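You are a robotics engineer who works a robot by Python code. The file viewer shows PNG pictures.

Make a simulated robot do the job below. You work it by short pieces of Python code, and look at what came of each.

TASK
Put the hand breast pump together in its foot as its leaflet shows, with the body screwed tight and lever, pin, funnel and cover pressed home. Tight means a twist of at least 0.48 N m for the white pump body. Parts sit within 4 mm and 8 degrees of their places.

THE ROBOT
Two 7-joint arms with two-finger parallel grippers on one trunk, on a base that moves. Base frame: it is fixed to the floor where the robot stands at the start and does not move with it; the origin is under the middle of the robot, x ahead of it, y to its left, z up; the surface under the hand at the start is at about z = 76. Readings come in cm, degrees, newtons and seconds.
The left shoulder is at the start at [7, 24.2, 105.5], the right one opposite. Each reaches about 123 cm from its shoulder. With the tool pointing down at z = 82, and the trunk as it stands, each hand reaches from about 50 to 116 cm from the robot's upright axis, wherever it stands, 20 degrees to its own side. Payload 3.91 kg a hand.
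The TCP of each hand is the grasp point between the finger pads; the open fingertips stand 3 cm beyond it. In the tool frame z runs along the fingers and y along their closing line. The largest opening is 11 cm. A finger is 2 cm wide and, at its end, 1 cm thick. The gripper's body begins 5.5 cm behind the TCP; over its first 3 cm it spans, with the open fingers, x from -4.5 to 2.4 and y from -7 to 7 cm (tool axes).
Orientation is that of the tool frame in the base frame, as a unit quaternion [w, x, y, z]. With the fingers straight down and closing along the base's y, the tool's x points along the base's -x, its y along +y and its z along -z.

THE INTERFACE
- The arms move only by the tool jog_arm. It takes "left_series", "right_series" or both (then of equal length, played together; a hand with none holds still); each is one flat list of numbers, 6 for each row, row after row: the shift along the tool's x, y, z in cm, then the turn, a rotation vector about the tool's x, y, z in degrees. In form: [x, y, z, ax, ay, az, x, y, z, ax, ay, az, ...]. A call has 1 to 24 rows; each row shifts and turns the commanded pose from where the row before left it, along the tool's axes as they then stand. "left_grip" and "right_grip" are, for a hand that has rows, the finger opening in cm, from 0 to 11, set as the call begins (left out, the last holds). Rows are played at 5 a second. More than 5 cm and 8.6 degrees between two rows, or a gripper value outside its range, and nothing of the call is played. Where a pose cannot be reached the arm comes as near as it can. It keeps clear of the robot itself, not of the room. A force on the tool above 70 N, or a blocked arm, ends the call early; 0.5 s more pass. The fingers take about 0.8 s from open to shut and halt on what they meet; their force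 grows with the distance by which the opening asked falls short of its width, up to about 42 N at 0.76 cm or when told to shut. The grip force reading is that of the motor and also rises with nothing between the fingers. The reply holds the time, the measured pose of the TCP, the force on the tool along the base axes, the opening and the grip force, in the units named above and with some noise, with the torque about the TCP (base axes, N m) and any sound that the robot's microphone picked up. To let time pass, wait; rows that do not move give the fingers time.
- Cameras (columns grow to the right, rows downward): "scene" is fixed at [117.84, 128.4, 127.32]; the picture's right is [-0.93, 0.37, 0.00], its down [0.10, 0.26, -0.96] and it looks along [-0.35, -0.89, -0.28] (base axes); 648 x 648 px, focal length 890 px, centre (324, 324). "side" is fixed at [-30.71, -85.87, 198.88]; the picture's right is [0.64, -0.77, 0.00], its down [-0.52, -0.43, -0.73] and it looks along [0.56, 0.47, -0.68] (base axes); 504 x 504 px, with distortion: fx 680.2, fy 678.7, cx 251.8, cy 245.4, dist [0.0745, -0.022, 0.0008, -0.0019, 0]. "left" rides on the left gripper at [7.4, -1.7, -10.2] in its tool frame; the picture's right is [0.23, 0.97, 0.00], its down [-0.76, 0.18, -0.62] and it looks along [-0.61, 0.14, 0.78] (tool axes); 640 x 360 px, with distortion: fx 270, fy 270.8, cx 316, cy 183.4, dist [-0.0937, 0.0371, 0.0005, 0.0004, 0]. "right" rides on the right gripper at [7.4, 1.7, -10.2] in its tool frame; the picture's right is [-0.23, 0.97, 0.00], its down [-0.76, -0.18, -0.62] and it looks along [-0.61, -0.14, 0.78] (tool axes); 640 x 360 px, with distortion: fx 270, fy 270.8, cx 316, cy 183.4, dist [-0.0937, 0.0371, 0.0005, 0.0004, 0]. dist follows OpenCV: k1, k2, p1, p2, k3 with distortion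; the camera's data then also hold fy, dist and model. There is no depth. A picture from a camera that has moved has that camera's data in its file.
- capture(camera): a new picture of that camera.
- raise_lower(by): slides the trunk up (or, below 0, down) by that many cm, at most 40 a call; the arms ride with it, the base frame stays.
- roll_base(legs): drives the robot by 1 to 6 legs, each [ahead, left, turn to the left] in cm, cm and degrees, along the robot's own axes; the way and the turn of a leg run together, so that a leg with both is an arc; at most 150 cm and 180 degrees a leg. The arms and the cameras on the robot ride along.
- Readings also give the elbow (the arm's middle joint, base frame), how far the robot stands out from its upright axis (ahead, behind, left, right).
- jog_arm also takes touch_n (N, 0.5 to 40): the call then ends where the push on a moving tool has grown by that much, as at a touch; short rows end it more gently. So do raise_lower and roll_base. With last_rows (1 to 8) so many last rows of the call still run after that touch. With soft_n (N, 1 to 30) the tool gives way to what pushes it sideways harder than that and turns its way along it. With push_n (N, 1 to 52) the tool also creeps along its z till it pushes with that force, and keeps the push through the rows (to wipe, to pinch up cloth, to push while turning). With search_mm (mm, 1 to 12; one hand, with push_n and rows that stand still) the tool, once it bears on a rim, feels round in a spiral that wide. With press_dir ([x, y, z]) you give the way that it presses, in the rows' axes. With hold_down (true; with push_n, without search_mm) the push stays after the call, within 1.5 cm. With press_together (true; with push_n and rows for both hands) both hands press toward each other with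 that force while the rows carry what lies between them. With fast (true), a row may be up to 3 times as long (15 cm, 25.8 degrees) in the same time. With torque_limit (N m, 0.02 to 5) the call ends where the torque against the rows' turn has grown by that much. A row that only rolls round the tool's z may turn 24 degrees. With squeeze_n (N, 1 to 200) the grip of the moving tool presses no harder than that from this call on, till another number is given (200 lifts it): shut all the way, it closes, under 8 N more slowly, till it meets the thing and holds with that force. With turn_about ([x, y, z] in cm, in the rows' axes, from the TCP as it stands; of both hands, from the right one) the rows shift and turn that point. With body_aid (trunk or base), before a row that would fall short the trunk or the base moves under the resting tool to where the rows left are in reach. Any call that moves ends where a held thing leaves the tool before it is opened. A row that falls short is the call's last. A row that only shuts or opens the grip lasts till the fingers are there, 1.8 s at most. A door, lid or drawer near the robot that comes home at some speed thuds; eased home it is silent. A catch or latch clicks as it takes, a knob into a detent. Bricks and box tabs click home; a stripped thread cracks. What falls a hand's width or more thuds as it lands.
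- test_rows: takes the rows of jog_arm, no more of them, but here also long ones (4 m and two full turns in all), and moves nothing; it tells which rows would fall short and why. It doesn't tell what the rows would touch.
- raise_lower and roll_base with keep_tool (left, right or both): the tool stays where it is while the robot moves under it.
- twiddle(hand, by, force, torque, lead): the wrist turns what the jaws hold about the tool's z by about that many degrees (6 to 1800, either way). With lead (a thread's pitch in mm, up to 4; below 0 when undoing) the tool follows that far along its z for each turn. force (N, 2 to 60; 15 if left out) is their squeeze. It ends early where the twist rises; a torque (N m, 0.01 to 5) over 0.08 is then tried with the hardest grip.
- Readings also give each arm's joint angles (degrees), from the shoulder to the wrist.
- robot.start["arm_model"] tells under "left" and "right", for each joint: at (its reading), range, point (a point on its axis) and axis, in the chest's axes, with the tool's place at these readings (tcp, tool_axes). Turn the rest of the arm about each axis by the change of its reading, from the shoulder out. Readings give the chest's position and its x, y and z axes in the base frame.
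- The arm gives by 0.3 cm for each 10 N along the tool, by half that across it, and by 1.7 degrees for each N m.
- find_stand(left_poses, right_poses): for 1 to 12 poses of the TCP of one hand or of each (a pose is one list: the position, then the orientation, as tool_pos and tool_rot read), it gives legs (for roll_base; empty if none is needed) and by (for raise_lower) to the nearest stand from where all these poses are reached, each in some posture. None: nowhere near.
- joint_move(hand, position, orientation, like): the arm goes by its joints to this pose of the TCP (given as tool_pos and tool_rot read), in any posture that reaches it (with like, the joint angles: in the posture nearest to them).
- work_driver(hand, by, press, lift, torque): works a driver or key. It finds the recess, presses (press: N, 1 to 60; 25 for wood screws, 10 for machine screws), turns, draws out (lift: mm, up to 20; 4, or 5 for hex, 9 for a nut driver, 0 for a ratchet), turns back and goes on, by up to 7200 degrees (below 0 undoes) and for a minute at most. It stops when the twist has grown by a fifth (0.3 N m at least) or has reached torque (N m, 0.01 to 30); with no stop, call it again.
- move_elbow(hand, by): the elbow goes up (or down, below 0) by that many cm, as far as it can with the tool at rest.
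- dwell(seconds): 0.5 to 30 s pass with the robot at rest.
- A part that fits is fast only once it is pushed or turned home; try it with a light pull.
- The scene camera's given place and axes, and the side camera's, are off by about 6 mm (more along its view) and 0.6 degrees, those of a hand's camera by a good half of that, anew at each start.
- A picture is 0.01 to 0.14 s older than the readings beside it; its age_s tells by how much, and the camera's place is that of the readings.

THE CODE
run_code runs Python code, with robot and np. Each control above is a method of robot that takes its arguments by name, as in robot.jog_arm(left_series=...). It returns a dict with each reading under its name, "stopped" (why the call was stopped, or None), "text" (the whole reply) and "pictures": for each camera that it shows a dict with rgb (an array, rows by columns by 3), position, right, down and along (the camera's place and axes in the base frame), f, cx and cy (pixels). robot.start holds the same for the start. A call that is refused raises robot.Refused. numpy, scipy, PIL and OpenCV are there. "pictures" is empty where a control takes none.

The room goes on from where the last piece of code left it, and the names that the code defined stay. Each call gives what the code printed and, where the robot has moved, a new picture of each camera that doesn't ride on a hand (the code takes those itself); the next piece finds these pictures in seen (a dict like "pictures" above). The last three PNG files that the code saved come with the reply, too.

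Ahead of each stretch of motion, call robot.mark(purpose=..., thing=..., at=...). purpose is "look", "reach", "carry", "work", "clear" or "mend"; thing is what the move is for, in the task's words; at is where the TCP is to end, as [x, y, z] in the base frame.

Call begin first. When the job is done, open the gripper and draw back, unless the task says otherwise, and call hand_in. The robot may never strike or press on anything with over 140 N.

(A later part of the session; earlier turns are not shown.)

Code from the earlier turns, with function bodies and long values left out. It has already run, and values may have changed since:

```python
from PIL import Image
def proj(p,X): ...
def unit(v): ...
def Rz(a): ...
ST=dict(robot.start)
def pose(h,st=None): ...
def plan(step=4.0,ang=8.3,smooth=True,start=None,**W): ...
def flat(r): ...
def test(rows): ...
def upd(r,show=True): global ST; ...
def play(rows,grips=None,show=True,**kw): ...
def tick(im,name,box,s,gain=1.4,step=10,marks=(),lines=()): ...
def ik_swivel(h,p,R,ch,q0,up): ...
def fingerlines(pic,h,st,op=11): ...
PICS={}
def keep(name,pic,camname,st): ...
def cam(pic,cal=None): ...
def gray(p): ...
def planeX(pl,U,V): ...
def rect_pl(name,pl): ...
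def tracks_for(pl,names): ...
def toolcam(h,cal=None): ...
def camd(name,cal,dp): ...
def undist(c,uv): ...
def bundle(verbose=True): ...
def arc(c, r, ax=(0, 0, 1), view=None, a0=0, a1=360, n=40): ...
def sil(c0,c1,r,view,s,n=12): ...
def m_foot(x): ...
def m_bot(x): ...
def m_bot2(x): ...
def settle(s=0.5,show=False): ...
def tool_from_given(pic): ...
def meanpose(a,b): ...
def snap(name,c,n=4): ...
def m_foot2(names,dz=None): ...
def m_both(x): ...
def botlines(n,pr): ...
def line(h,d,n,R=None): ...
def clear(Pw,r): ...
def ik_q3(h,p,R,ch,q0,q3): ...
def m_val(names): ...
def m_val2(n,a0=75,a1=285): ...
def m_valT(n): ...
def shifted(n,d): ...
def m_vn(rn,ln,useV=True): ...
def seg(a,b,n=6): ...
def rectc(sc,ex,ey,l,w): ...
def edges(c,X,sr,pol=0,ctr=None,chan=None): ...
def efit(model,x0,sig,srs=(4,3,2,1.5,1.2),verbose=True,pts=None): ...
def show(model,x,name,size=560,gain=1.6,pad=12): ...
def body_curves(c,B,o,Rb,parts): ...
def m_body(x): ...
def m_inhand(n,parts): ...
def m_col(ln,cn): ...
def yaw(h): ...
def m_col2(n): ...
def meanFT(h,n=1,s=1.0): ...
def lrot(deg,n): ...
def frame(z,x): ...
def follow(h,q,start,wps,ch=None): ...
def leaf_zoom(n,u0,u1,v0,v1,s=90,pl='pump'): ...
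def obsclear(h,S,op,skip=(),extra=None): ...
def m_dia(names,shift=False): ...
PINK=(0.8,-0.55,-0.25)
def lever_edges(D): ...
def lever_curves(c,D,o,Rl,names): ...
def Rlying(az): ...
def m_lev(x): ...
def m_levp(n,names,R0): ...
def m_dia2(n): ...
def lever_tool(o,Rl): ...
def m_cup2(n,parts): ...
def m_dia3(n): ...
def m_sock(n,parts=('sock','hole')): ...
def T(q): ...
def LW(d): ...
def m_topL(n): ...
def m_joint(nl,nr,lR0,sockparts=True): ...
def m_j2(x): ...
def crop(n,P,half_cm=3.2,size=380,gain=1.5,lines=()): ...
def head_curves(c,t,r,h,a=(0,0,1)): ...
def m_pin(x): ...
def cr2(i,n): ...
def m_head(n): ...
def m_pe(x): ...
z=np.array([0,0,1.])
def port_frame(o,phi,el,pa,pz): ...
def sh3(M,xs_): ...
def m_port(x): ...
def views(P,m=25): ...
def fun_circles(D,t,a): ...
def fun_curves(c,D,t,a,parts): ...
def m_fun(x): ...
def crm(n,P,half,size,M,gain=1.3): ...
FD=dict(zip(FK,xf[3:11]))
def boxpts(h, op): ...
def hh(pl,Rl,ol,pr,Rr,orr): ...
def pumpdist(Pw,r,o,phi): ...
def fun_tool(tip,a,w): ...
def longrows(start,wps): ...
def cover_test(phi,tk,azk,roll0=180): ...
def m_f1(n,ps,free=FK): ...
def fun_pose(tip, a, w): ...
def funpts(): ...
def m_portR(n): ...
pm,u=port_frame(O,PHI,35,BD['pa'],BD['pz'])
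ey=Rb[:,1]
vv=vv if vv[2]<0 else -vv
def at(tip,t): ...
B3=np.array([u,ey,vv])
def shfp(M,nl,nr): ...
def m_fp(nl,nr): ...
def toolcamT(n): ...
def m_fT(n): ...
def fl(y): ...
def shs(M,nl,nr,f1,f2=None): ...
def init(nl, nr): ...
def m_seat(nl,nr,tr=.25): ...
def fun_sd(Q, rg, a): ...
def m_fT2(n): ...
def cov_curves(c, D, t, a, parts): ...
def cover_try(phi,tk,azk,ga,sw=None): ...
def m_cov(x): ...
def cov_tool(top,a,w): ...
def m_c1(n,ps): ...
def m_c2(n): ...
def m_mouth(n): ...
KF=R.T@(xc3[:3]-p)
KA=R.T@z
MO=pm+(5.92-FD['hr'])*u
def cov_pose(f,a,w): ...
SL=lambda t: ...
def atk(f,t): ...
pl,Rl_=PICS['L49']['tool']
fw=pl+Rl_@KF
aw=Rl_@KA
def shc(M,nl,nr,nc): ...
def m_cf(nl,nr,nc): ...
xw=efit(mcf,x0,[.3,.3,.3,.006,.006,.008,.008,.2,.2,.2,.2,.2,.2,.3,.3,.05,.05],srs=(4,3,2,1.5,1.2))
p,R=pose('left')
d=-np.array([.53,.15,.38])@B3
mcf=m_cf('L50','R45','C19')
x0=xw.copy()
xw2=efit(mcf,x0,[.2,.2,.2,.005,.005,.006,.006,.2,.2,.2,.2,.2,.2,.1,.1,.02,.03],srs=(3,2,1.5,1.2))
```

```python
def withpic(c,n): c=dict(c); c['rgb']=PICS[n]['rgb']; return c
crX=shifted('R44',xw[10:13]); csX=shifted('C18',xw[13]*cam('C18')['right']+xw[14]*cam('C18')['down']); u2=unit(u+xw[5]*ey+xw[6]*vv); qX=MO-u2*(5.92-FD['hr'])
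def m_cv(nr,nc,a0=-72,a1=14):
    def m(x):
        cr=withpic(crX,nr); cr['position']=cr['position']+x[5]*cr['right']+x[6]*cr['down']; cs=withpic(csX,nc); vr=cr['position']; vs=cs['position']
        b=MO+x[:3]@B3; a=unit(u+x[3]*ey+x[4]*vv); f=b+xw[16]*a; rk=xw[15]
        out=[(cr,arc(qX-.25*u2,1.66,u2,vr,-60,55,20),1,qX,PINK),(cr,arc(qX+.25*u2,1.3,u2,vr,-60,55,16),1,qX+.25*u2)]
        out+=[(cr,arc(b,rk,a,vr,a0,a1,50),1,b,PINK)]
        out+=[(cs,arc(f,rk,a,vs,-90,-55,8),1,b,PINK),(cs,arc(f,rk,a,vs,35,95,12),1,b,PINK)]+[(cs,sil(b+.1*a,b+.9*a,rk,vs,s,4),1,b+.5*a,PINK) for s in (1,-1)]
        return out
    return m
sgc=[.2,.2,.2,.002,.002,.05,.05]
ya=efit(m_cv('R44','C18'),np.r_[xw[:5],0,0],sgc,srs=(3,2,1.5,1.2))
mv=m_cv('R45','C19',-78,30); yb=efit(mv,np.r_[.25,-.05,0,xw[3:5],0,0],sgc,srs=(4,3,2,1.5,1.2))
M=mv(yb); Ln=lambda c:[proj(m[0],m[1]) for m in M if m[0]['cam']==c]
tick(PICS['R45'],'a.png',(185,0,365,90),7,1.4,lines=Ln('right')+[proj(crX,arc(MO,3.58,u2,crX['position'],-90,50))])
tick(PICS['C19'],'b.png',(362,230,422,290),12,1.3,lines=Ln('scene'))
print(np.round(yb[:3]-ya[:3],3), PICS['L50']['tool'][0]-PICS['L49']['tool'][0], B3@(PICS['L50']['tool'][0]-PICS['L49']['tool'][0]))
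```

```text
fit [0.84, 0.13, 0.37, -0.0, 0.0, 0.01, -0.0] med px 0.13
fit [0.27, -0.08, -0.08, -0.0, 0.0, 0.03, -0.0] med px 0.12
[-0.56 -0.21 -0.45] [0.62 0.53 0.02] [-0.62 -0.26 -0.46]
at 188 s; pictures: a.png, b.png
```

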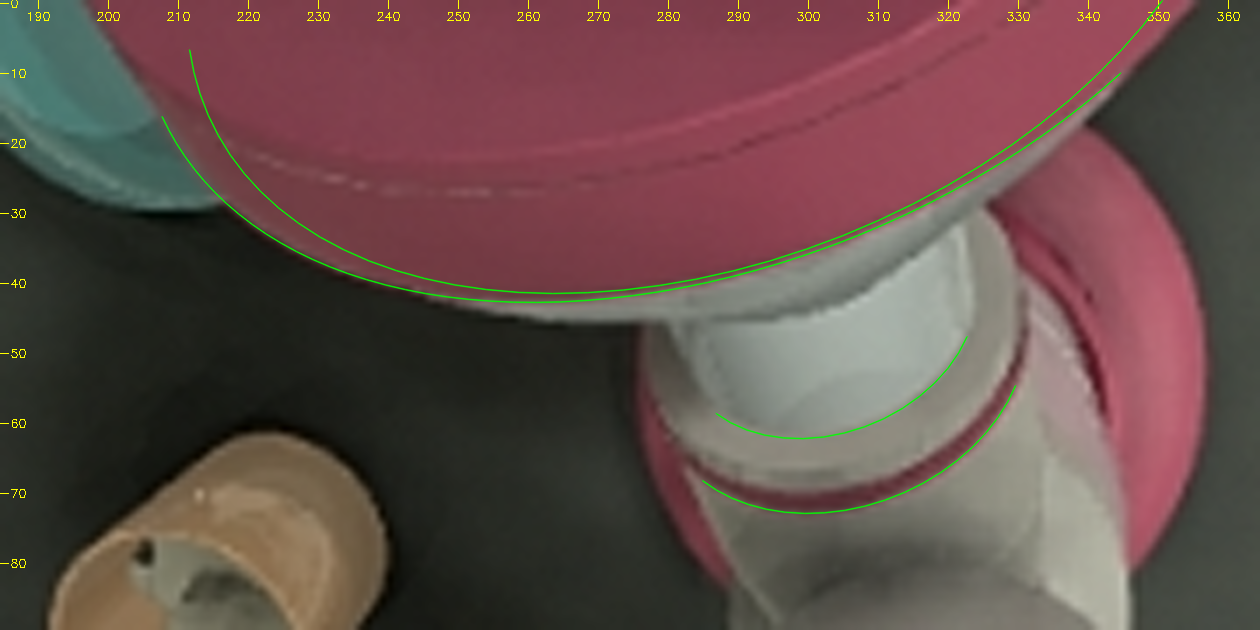

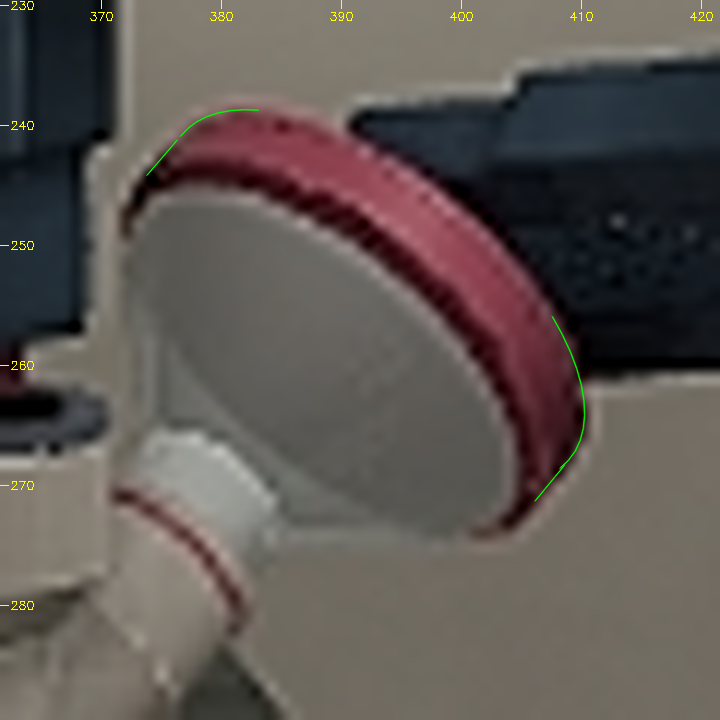

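```python
p,R=pose('left'); pC0=p.copy()
robot.mark(purpose='work',thing='cover',at=[float(v) for v in p-1.1*u])
rows=[np.r_[R.T@(np.array([-.14,.06,.06])@B3),0,0,0]]+[np.r_[R.T@(-.18*u),0,0,0]]*6
r=upd(robot.jog_arm(left_series=flat(rows),touch_n=7.0))
print('moved',B3@(pose('left')[0]-pC0),'force',B3@np.array(ST['left_wrist_force']),'torque',B3@np.array(ST['left_wrist_torque']))
snap('L51','left'); snap('R46','right'); snap('C20','scene')
tick(PICS['R46'],'a.png',(185,0,385,150),6,1.4)
Image.fromarray(np.hstack([tick(PICS['L51'],None,(230,100,390,220),5,1.5),tick(PICS['C20'],None,(362,230,422,290),10,1.3)])).save('b.png')
```

```text
t 189.4 stopped: None
  left [45.67, -13.73, 94.81] [-0.028, 0.456, -0.609, 0.648] F [-2.5, -2.5, 3.1] T [-0.15, 0.05, -0.14] open 1.63 31.6 q [-20.2, 4.7, -33.2, 124.1, -146.1, 30.3, -96.0]
  right [55.41, -12.14, 97.99] [0.001, -0.187, 0.982, 0.002] F [0.0, 0.9, -0.4] T [0.02, 0.0, -0.02] open 1.35 29.7 q [67.7, 45.5, -94.4, 125.1, -115.2, 82.6, -119.7]
   left joints allow a turn about the tool's z of: [100.0, -10.0] | heard: snap
moved [-0.93  0.12 -0.1 ] force [ 4.44  1.4  -0.68] torque [ 0.02 -0.1   0.18]
at 189 s; pictures: scene, side, a.png, b.png
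```

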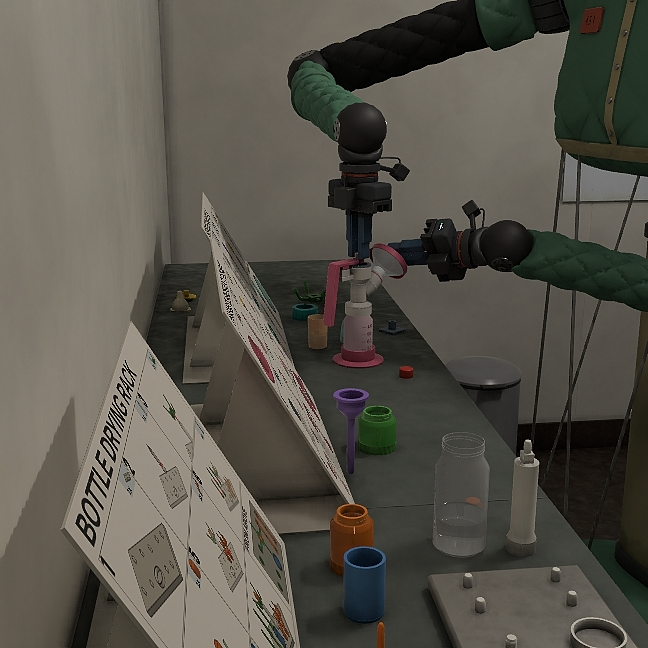

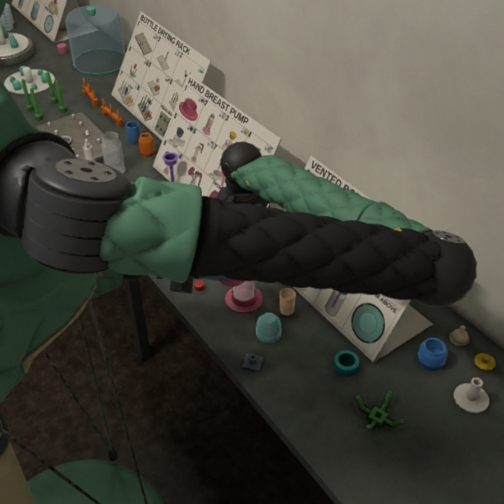

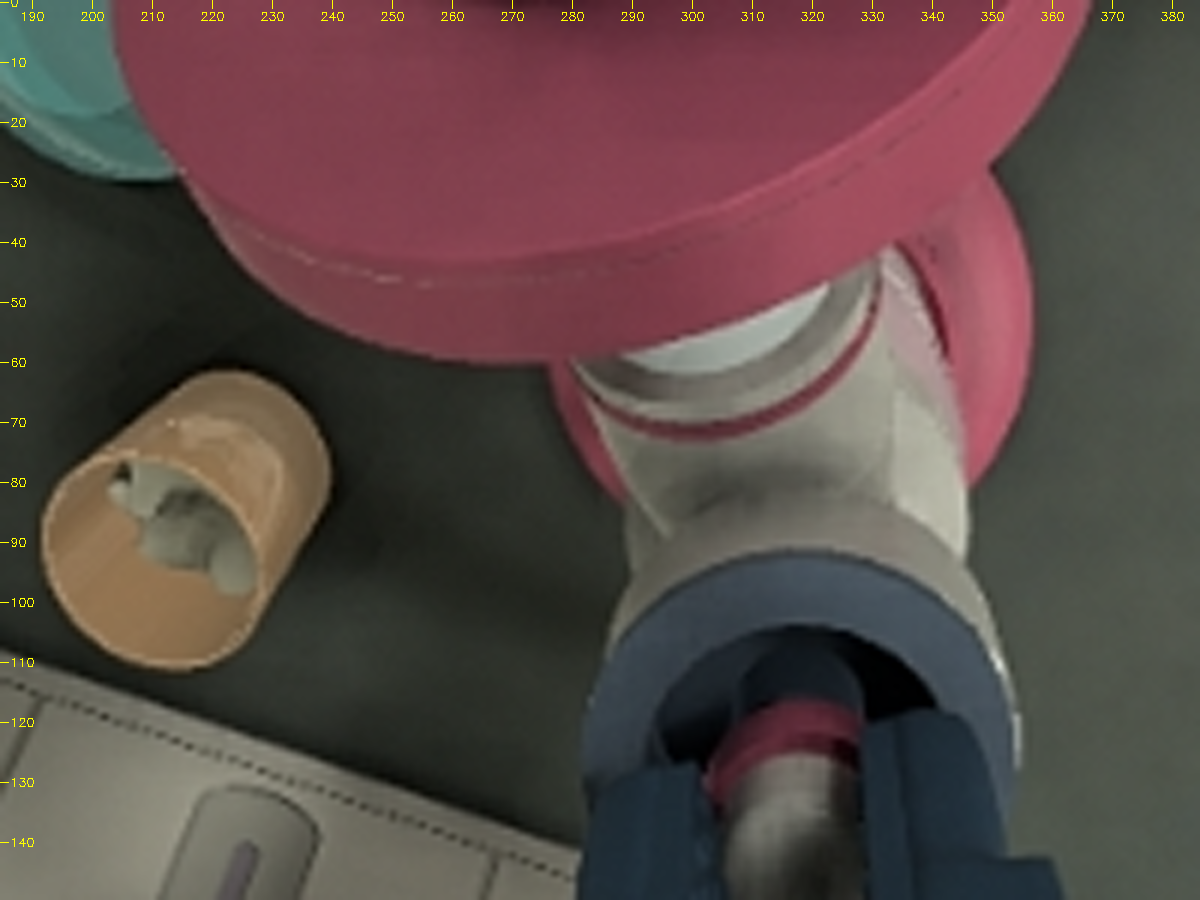

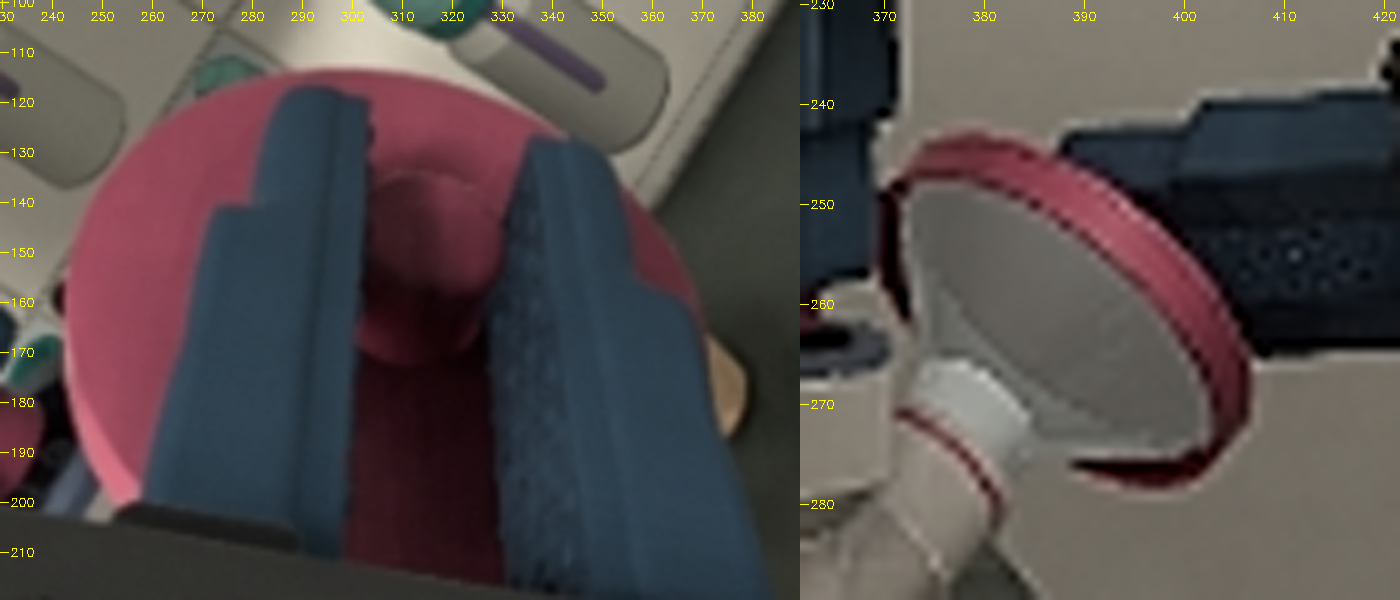

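```python
mv=m_cv('R46','C20',-70,40); yc=efit(lambda x:mv(x)[:1]+mv(x)[2:],np.r_[-.75,0,0,0,0,0.03,0],[.2,.2,.2,.01,.01,.05,.05],srs=(4,3,2,1.5,1.2))
p,R=pose('left')
wl=[(p+.5*u-3.0*R[:,2],R),(p+np.array([-6.0,11.5,3.5]),Rz(-8)@R)]
rows,S=plan(step=3.0,ang=8,start=dict(left=(p+.2*u,R)),left=wl)
rrL=np.vstack([np.r_[R.T@(.2*u),0,0,0],np.zeros(6),rows['left']]); t=test(dict(left=rrL)); print(t); assert 'every row' in t
A,ra=boxpts('left',4.0); print([hh(a_,b_,4,*pose('right'),1.35)[0] for a_,b_ in zip(*S['left'])],[round(float((((a_+A@b_.T)-(p+R@KF))@u).min()),2) for a_,b_ in zip(*S['left'])])
robot.mark(purpose='clear',thing='cover',at=[float(v) for v in wl[-1][0]])
r=upd(robot.jog_arm(left_series=flat(rrL[:2]),left_grip=4.0),False); print(ST['left_opening'],ST['left_wrist_force'],r['text'][-40:])
if ST['left_opening']<3.0: settle(0.5)
r=upd(robot.jog_arm(left_series=flat(rrL[2:])))
snap('L52','left'); snap('R47','right'); snap('C21','scene')
tick(PICS['R47'],'a.png',(185,0,385,170),5,1.4)
tick(PICS['L52'],'b.png',(0,0,640,360),2,1.4,step=40)
tick(PICS['C21'],'c.png',(310,225,430,375),6,1.4)
```

```text
fit [-0.8, -0.01, -0.03, -0.01, 0.01, 0.01, -0.03] med px 0.09
7 rows: every row is in reach
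[5.3, 6.4, 7.1, 7.5, 7.7, 8.8] [-0.08, 0.97, 1.41, 1.63, 1.84, 2.07]
4.01 [0.3, 1.4, -0.3] 0, 1.0, 0.0023], [0.0052, -0.0023, 1.0]]
t 191.7 stopped: None
  left [39.72, -2.3, 98.07] [0.013, 0.412, -0.64, 0.648] F [-0.8, 0.3, -1.3] T [-0.01, -0.05, -0.01] open 4.01 0.0 q [-22.2, 24.5, -30.8, 135.3, -131.5, 29.0, -96.0]
  right [55.41, -12.14, 97.98] [0.001, -0.187, 0.982, 0.001] F [0.0, -0.1, -0.4] T [-0.02, -0.02, 0.02] open 1.35 30.1 q [67.6, 45.7, -94.4, 125.1, -115.2, 82.6, -119.8]
   left joints allow a turn about the tool's z of: [110.0, -90.0]
at 192 s; pictures: scene, side, a.png, b.png, c.png
```

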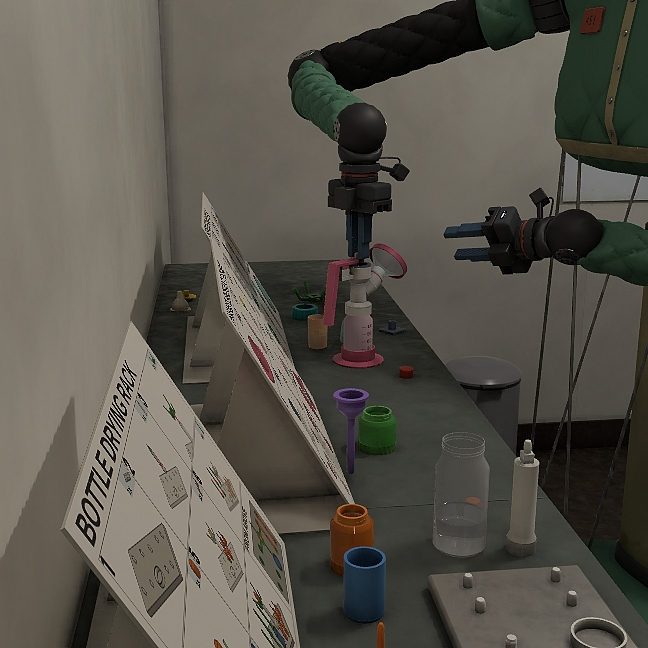

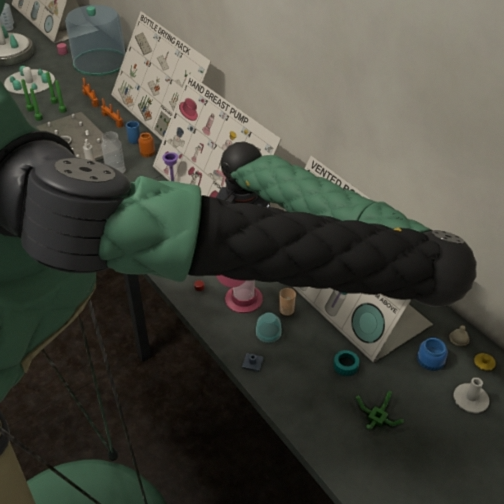

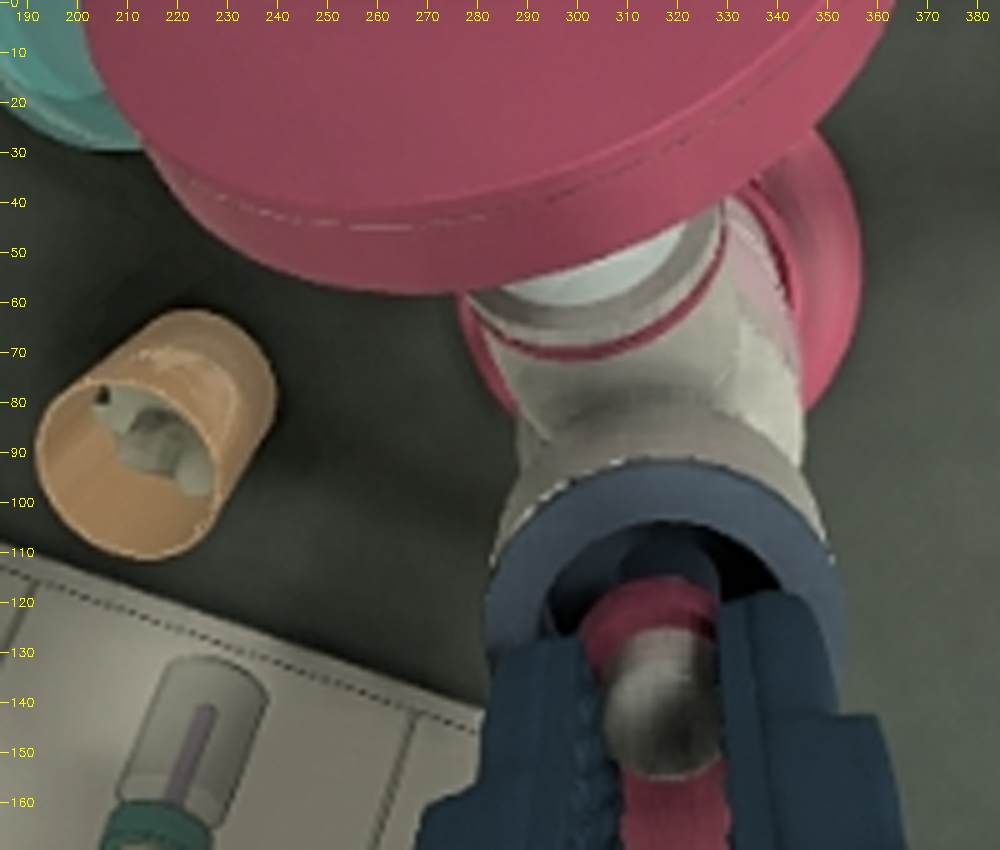

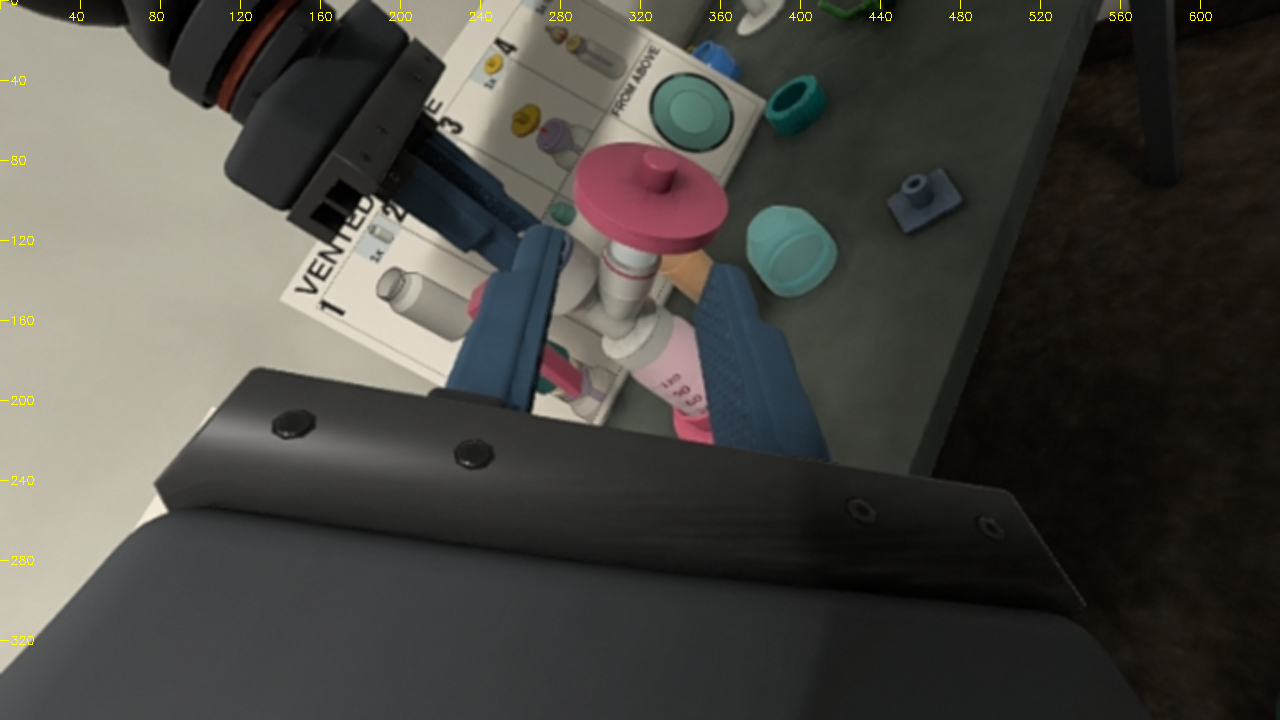

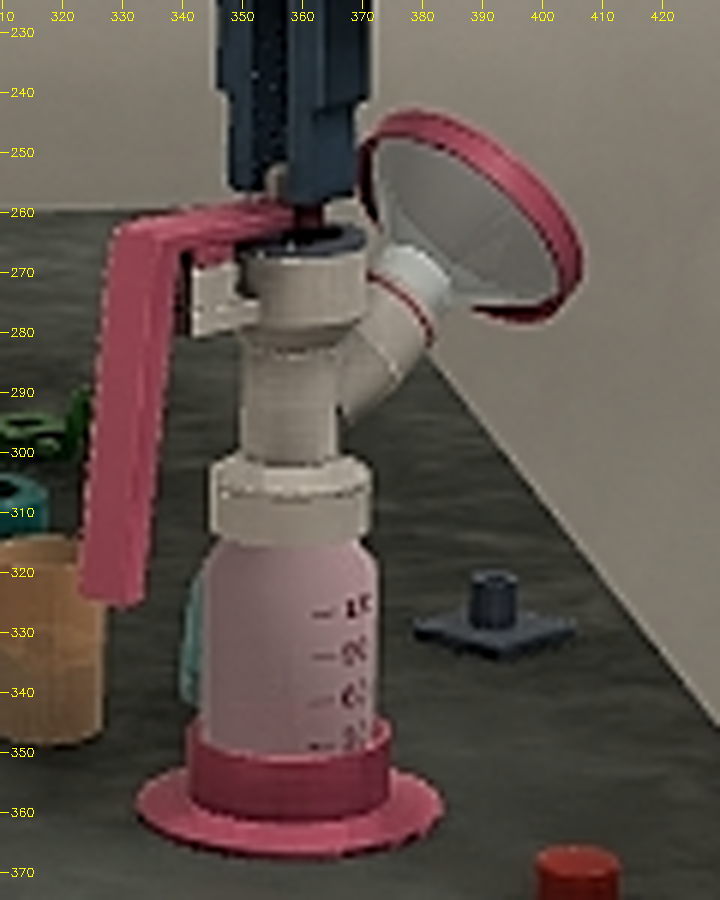

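```python
p,R=pose('right')
wr=[(p+[0,0,4.0],R),(p+[-1.5,-4.0,10.0],R)]
rows,S=plan(step=3.0,ang=8,right=wr); rr=np.vstack([np.zeros(6),rows['right']]); t=test(dict(right=rr)); print(t); assert 'every row' in t
robot.mark(purpose='clear',thing='pin',at=[float(v) for v in wr[-1][0]])
r=play(dict(right=rr),grips=dict(right=4.5))
snap('L53','left'); snap('R48','right'); snap('C22','scene'); snap('S13','side')
tick(PICS['R48'],'a.png',(250,0,450,170),5,1.4)
tick(PICS['L53'],'b.png',(200,40,420,240),5,1.4)
tick(PICS['C22'],'c.png',(310,225,430,375),6,1.4)
```

```text
5 rows: every row is in reach
t 193.7 stopped: None
  left [39.7, -2.33, 98.07] [0.013, 0.412, -0.64, 0.648] F [0.1, -1.0, -0.4] T [-0.02, 0.03, 0.0] open 4.01 0.0 q [-22.2, 24.5, -30.8, 135.3, -131.4, 28.9, -96.0]
  right [53.9, -16.14, 108.17] [0.001, -0.187, 0.982, 0.003] F [-0.7, 0.1, -0.1] T [-0.01, -0.02, 0.01] open 4.43 0.0 q [73.4, 52.1, -89.4, 132.4, -106.4, 87.4, -120.9]
   right joints allow a turn about the tool's z of: [300.0, -50.0]
at 194 s; pictures: scene, side, a.png, b.png, c.png
```

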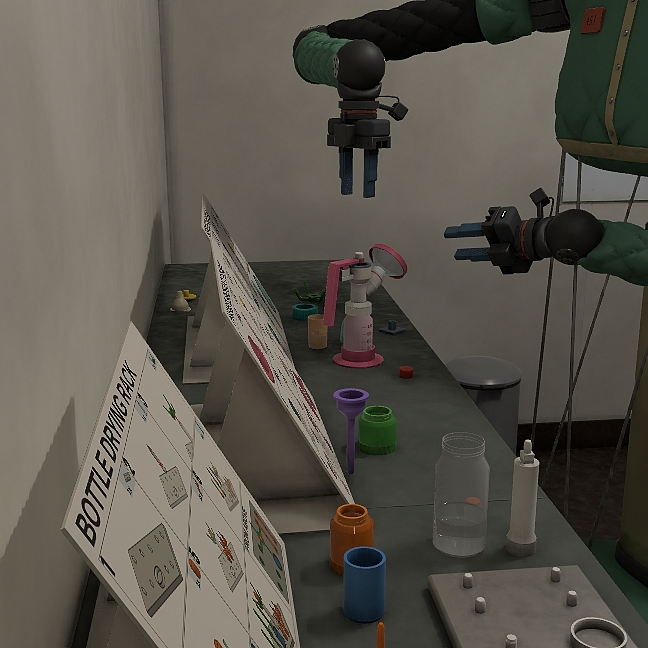

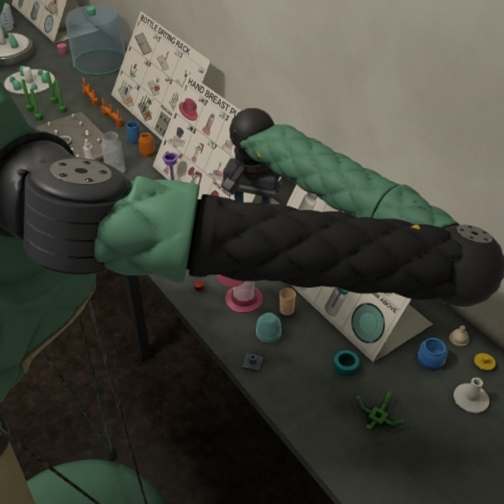

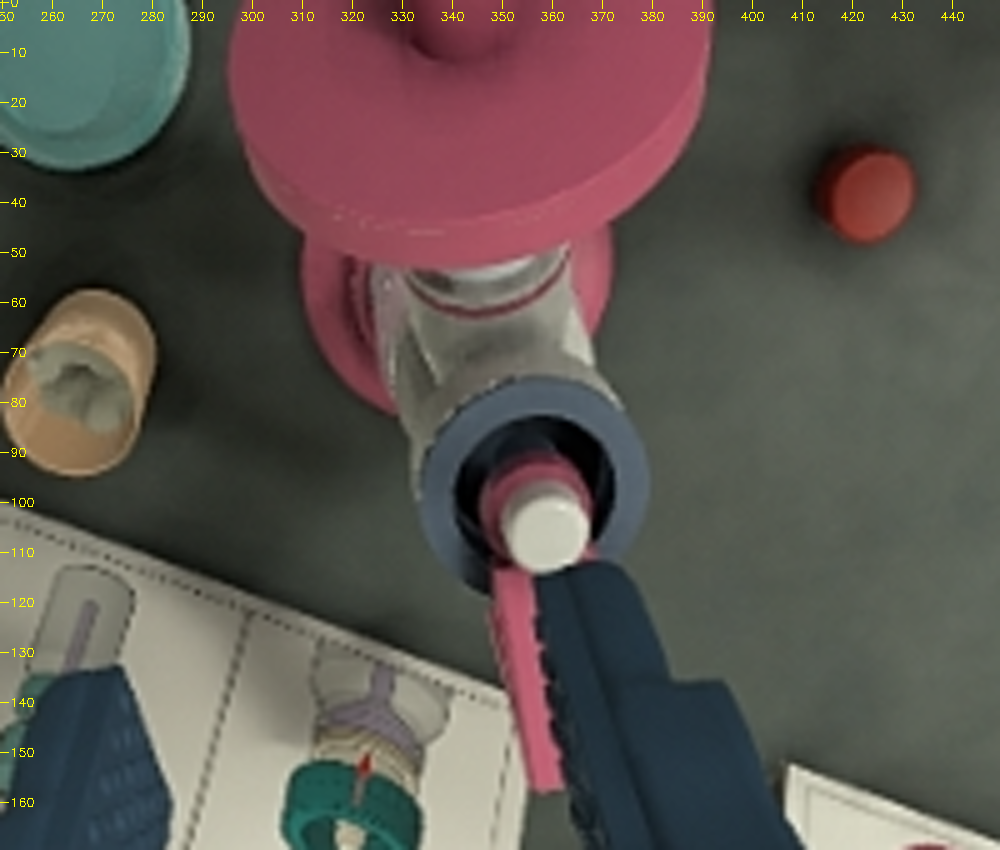

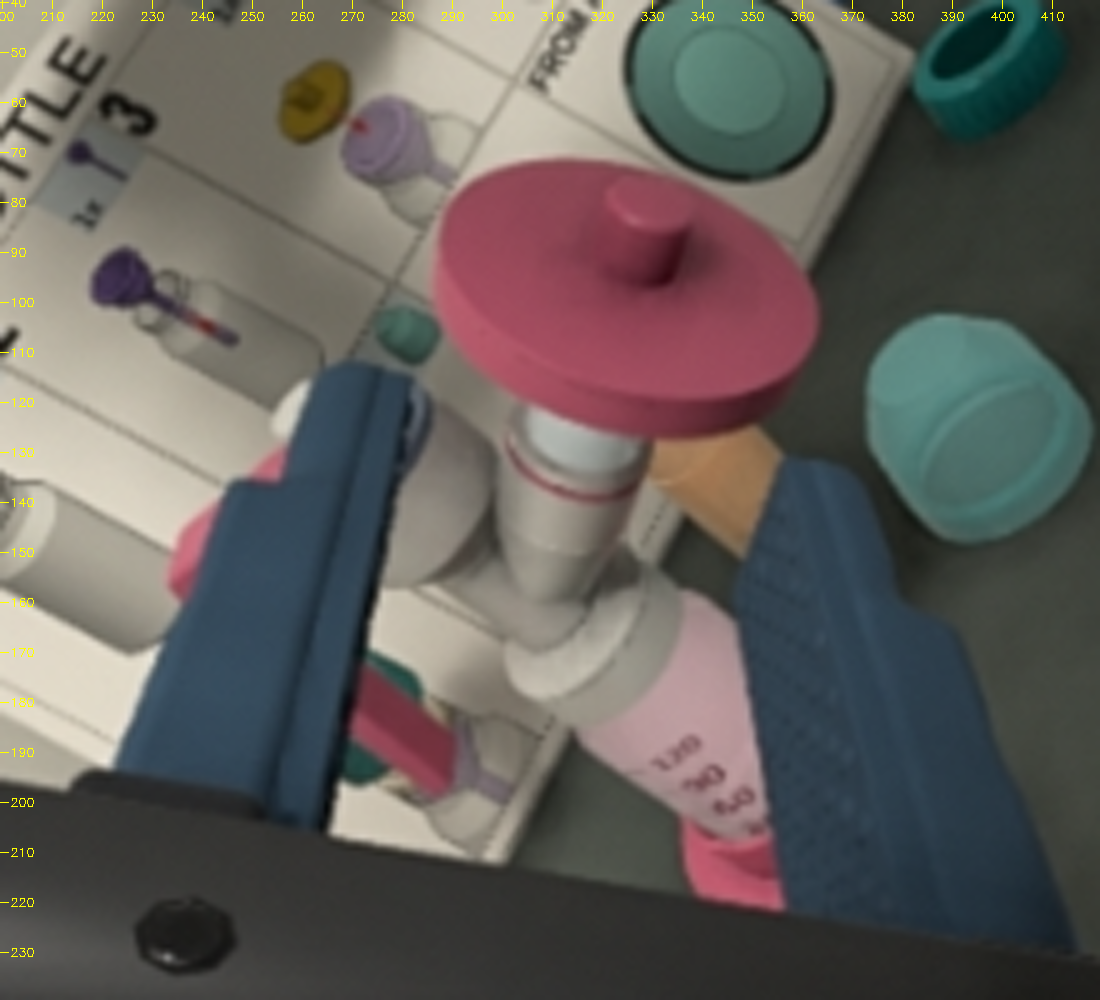

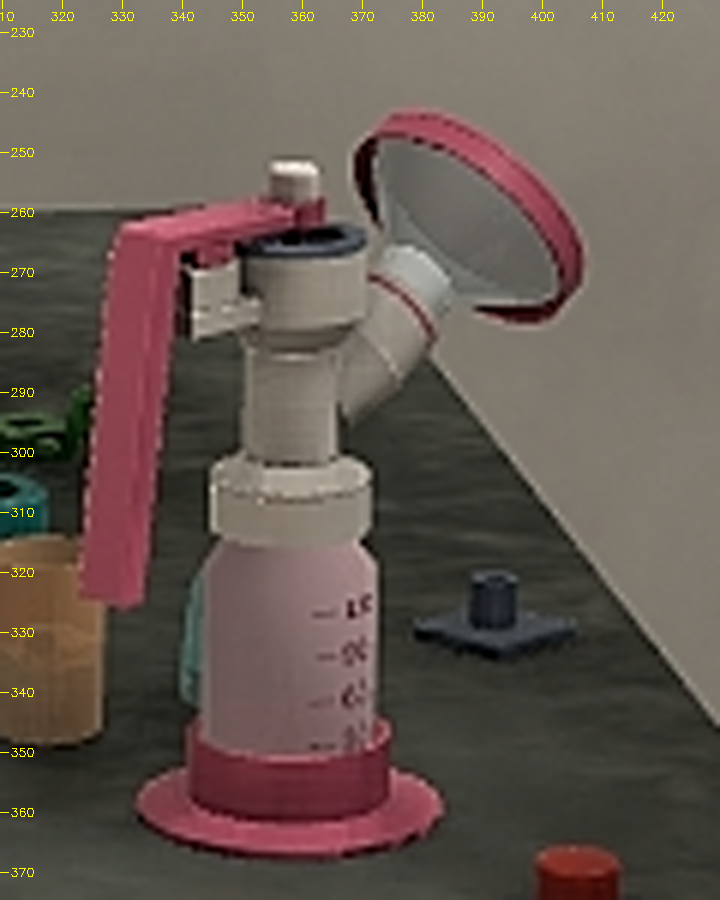

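```python
# pin head against the eye
def m_top(x):
    c=cam('R48'); cs=shifted('C22',x[7]*cam('C22')['right']+x[8]*cam('C22')['down']); v=c['position']; t=x[:3]; h=t+[x[3],x[4],x[5]]; e=t+[0,0,x[6]]
    return [(c,arc(t,1.55,z,v,-100,100,20),-1,t),(c,arc(t,2.19,z,v,-110,-60,8),1,t),(c,arc(h,.74,z,v,80,280,16),1,h),(c,arc(e,.98,z,v,-95,-60,6),1,e,PINK),(c,arc(e,.98,z,v,60,95,6),1,e,PINK)]
xt=efit(m_top,[55.35,-12.2,93.75,0,0,1.9,1.03,0,0],[.3,.3,.2,.1,.1,.2,.2,.1,.1],srs=(4,3,2,1.5))
a=np.asarray(PICS['C0']['rgb'],float); b=np.asarray(PICS['C22']['rgb'],float)
Image.fromarray(np.hstack([np.clip(a*1.3,0,255),np.clip(b*1.3,0,255)]).astype(np.uint8)[200:]).save('a.png')
a=np.asarray(PICS['S0']['rgb'],float); b=np.asarray(PICS['S13']['rgb'],float)
Image.fromarray(np.hstack([np.clip(a*1.3,0,255),np.clip(b*1.3,0,255)]).astype(np.uint8)).save('b.png')
```

```text
fit [55.42, -12.09, 93.84, -0.03, 0.0, 1.87, 0.81, 0.0, 0.0] med px 0.1
at 194 s; pictures: a.png, b.png
```

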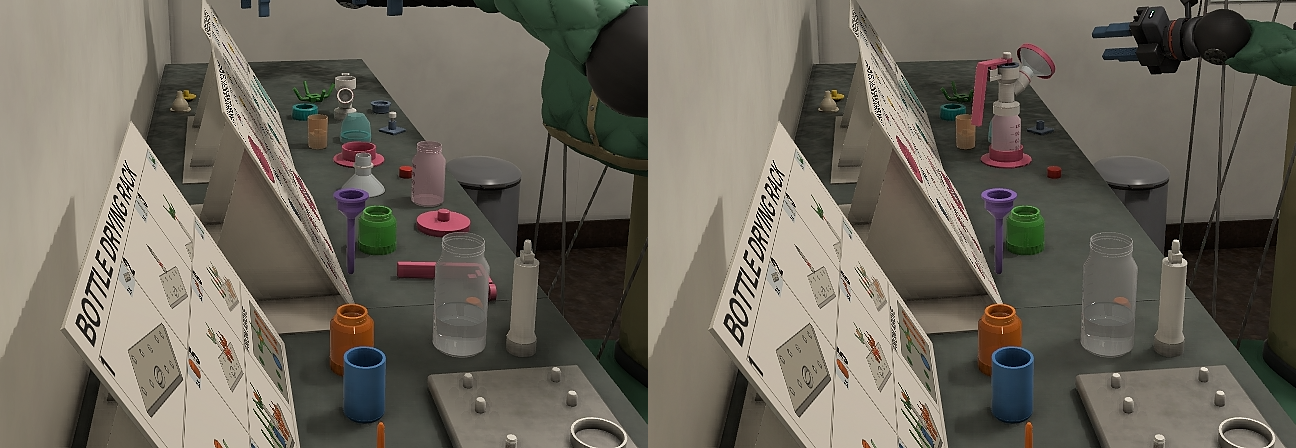

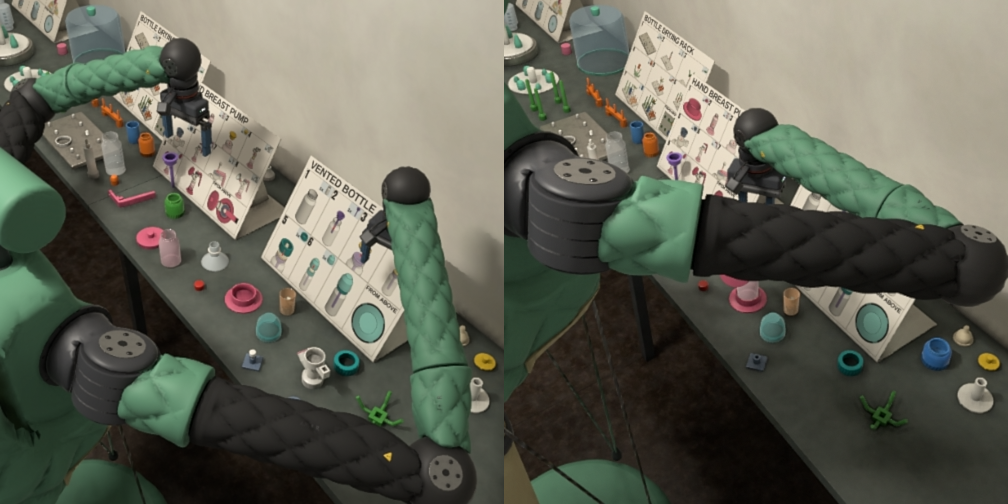

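Request:
hand_in()

```text
Handed in.
```

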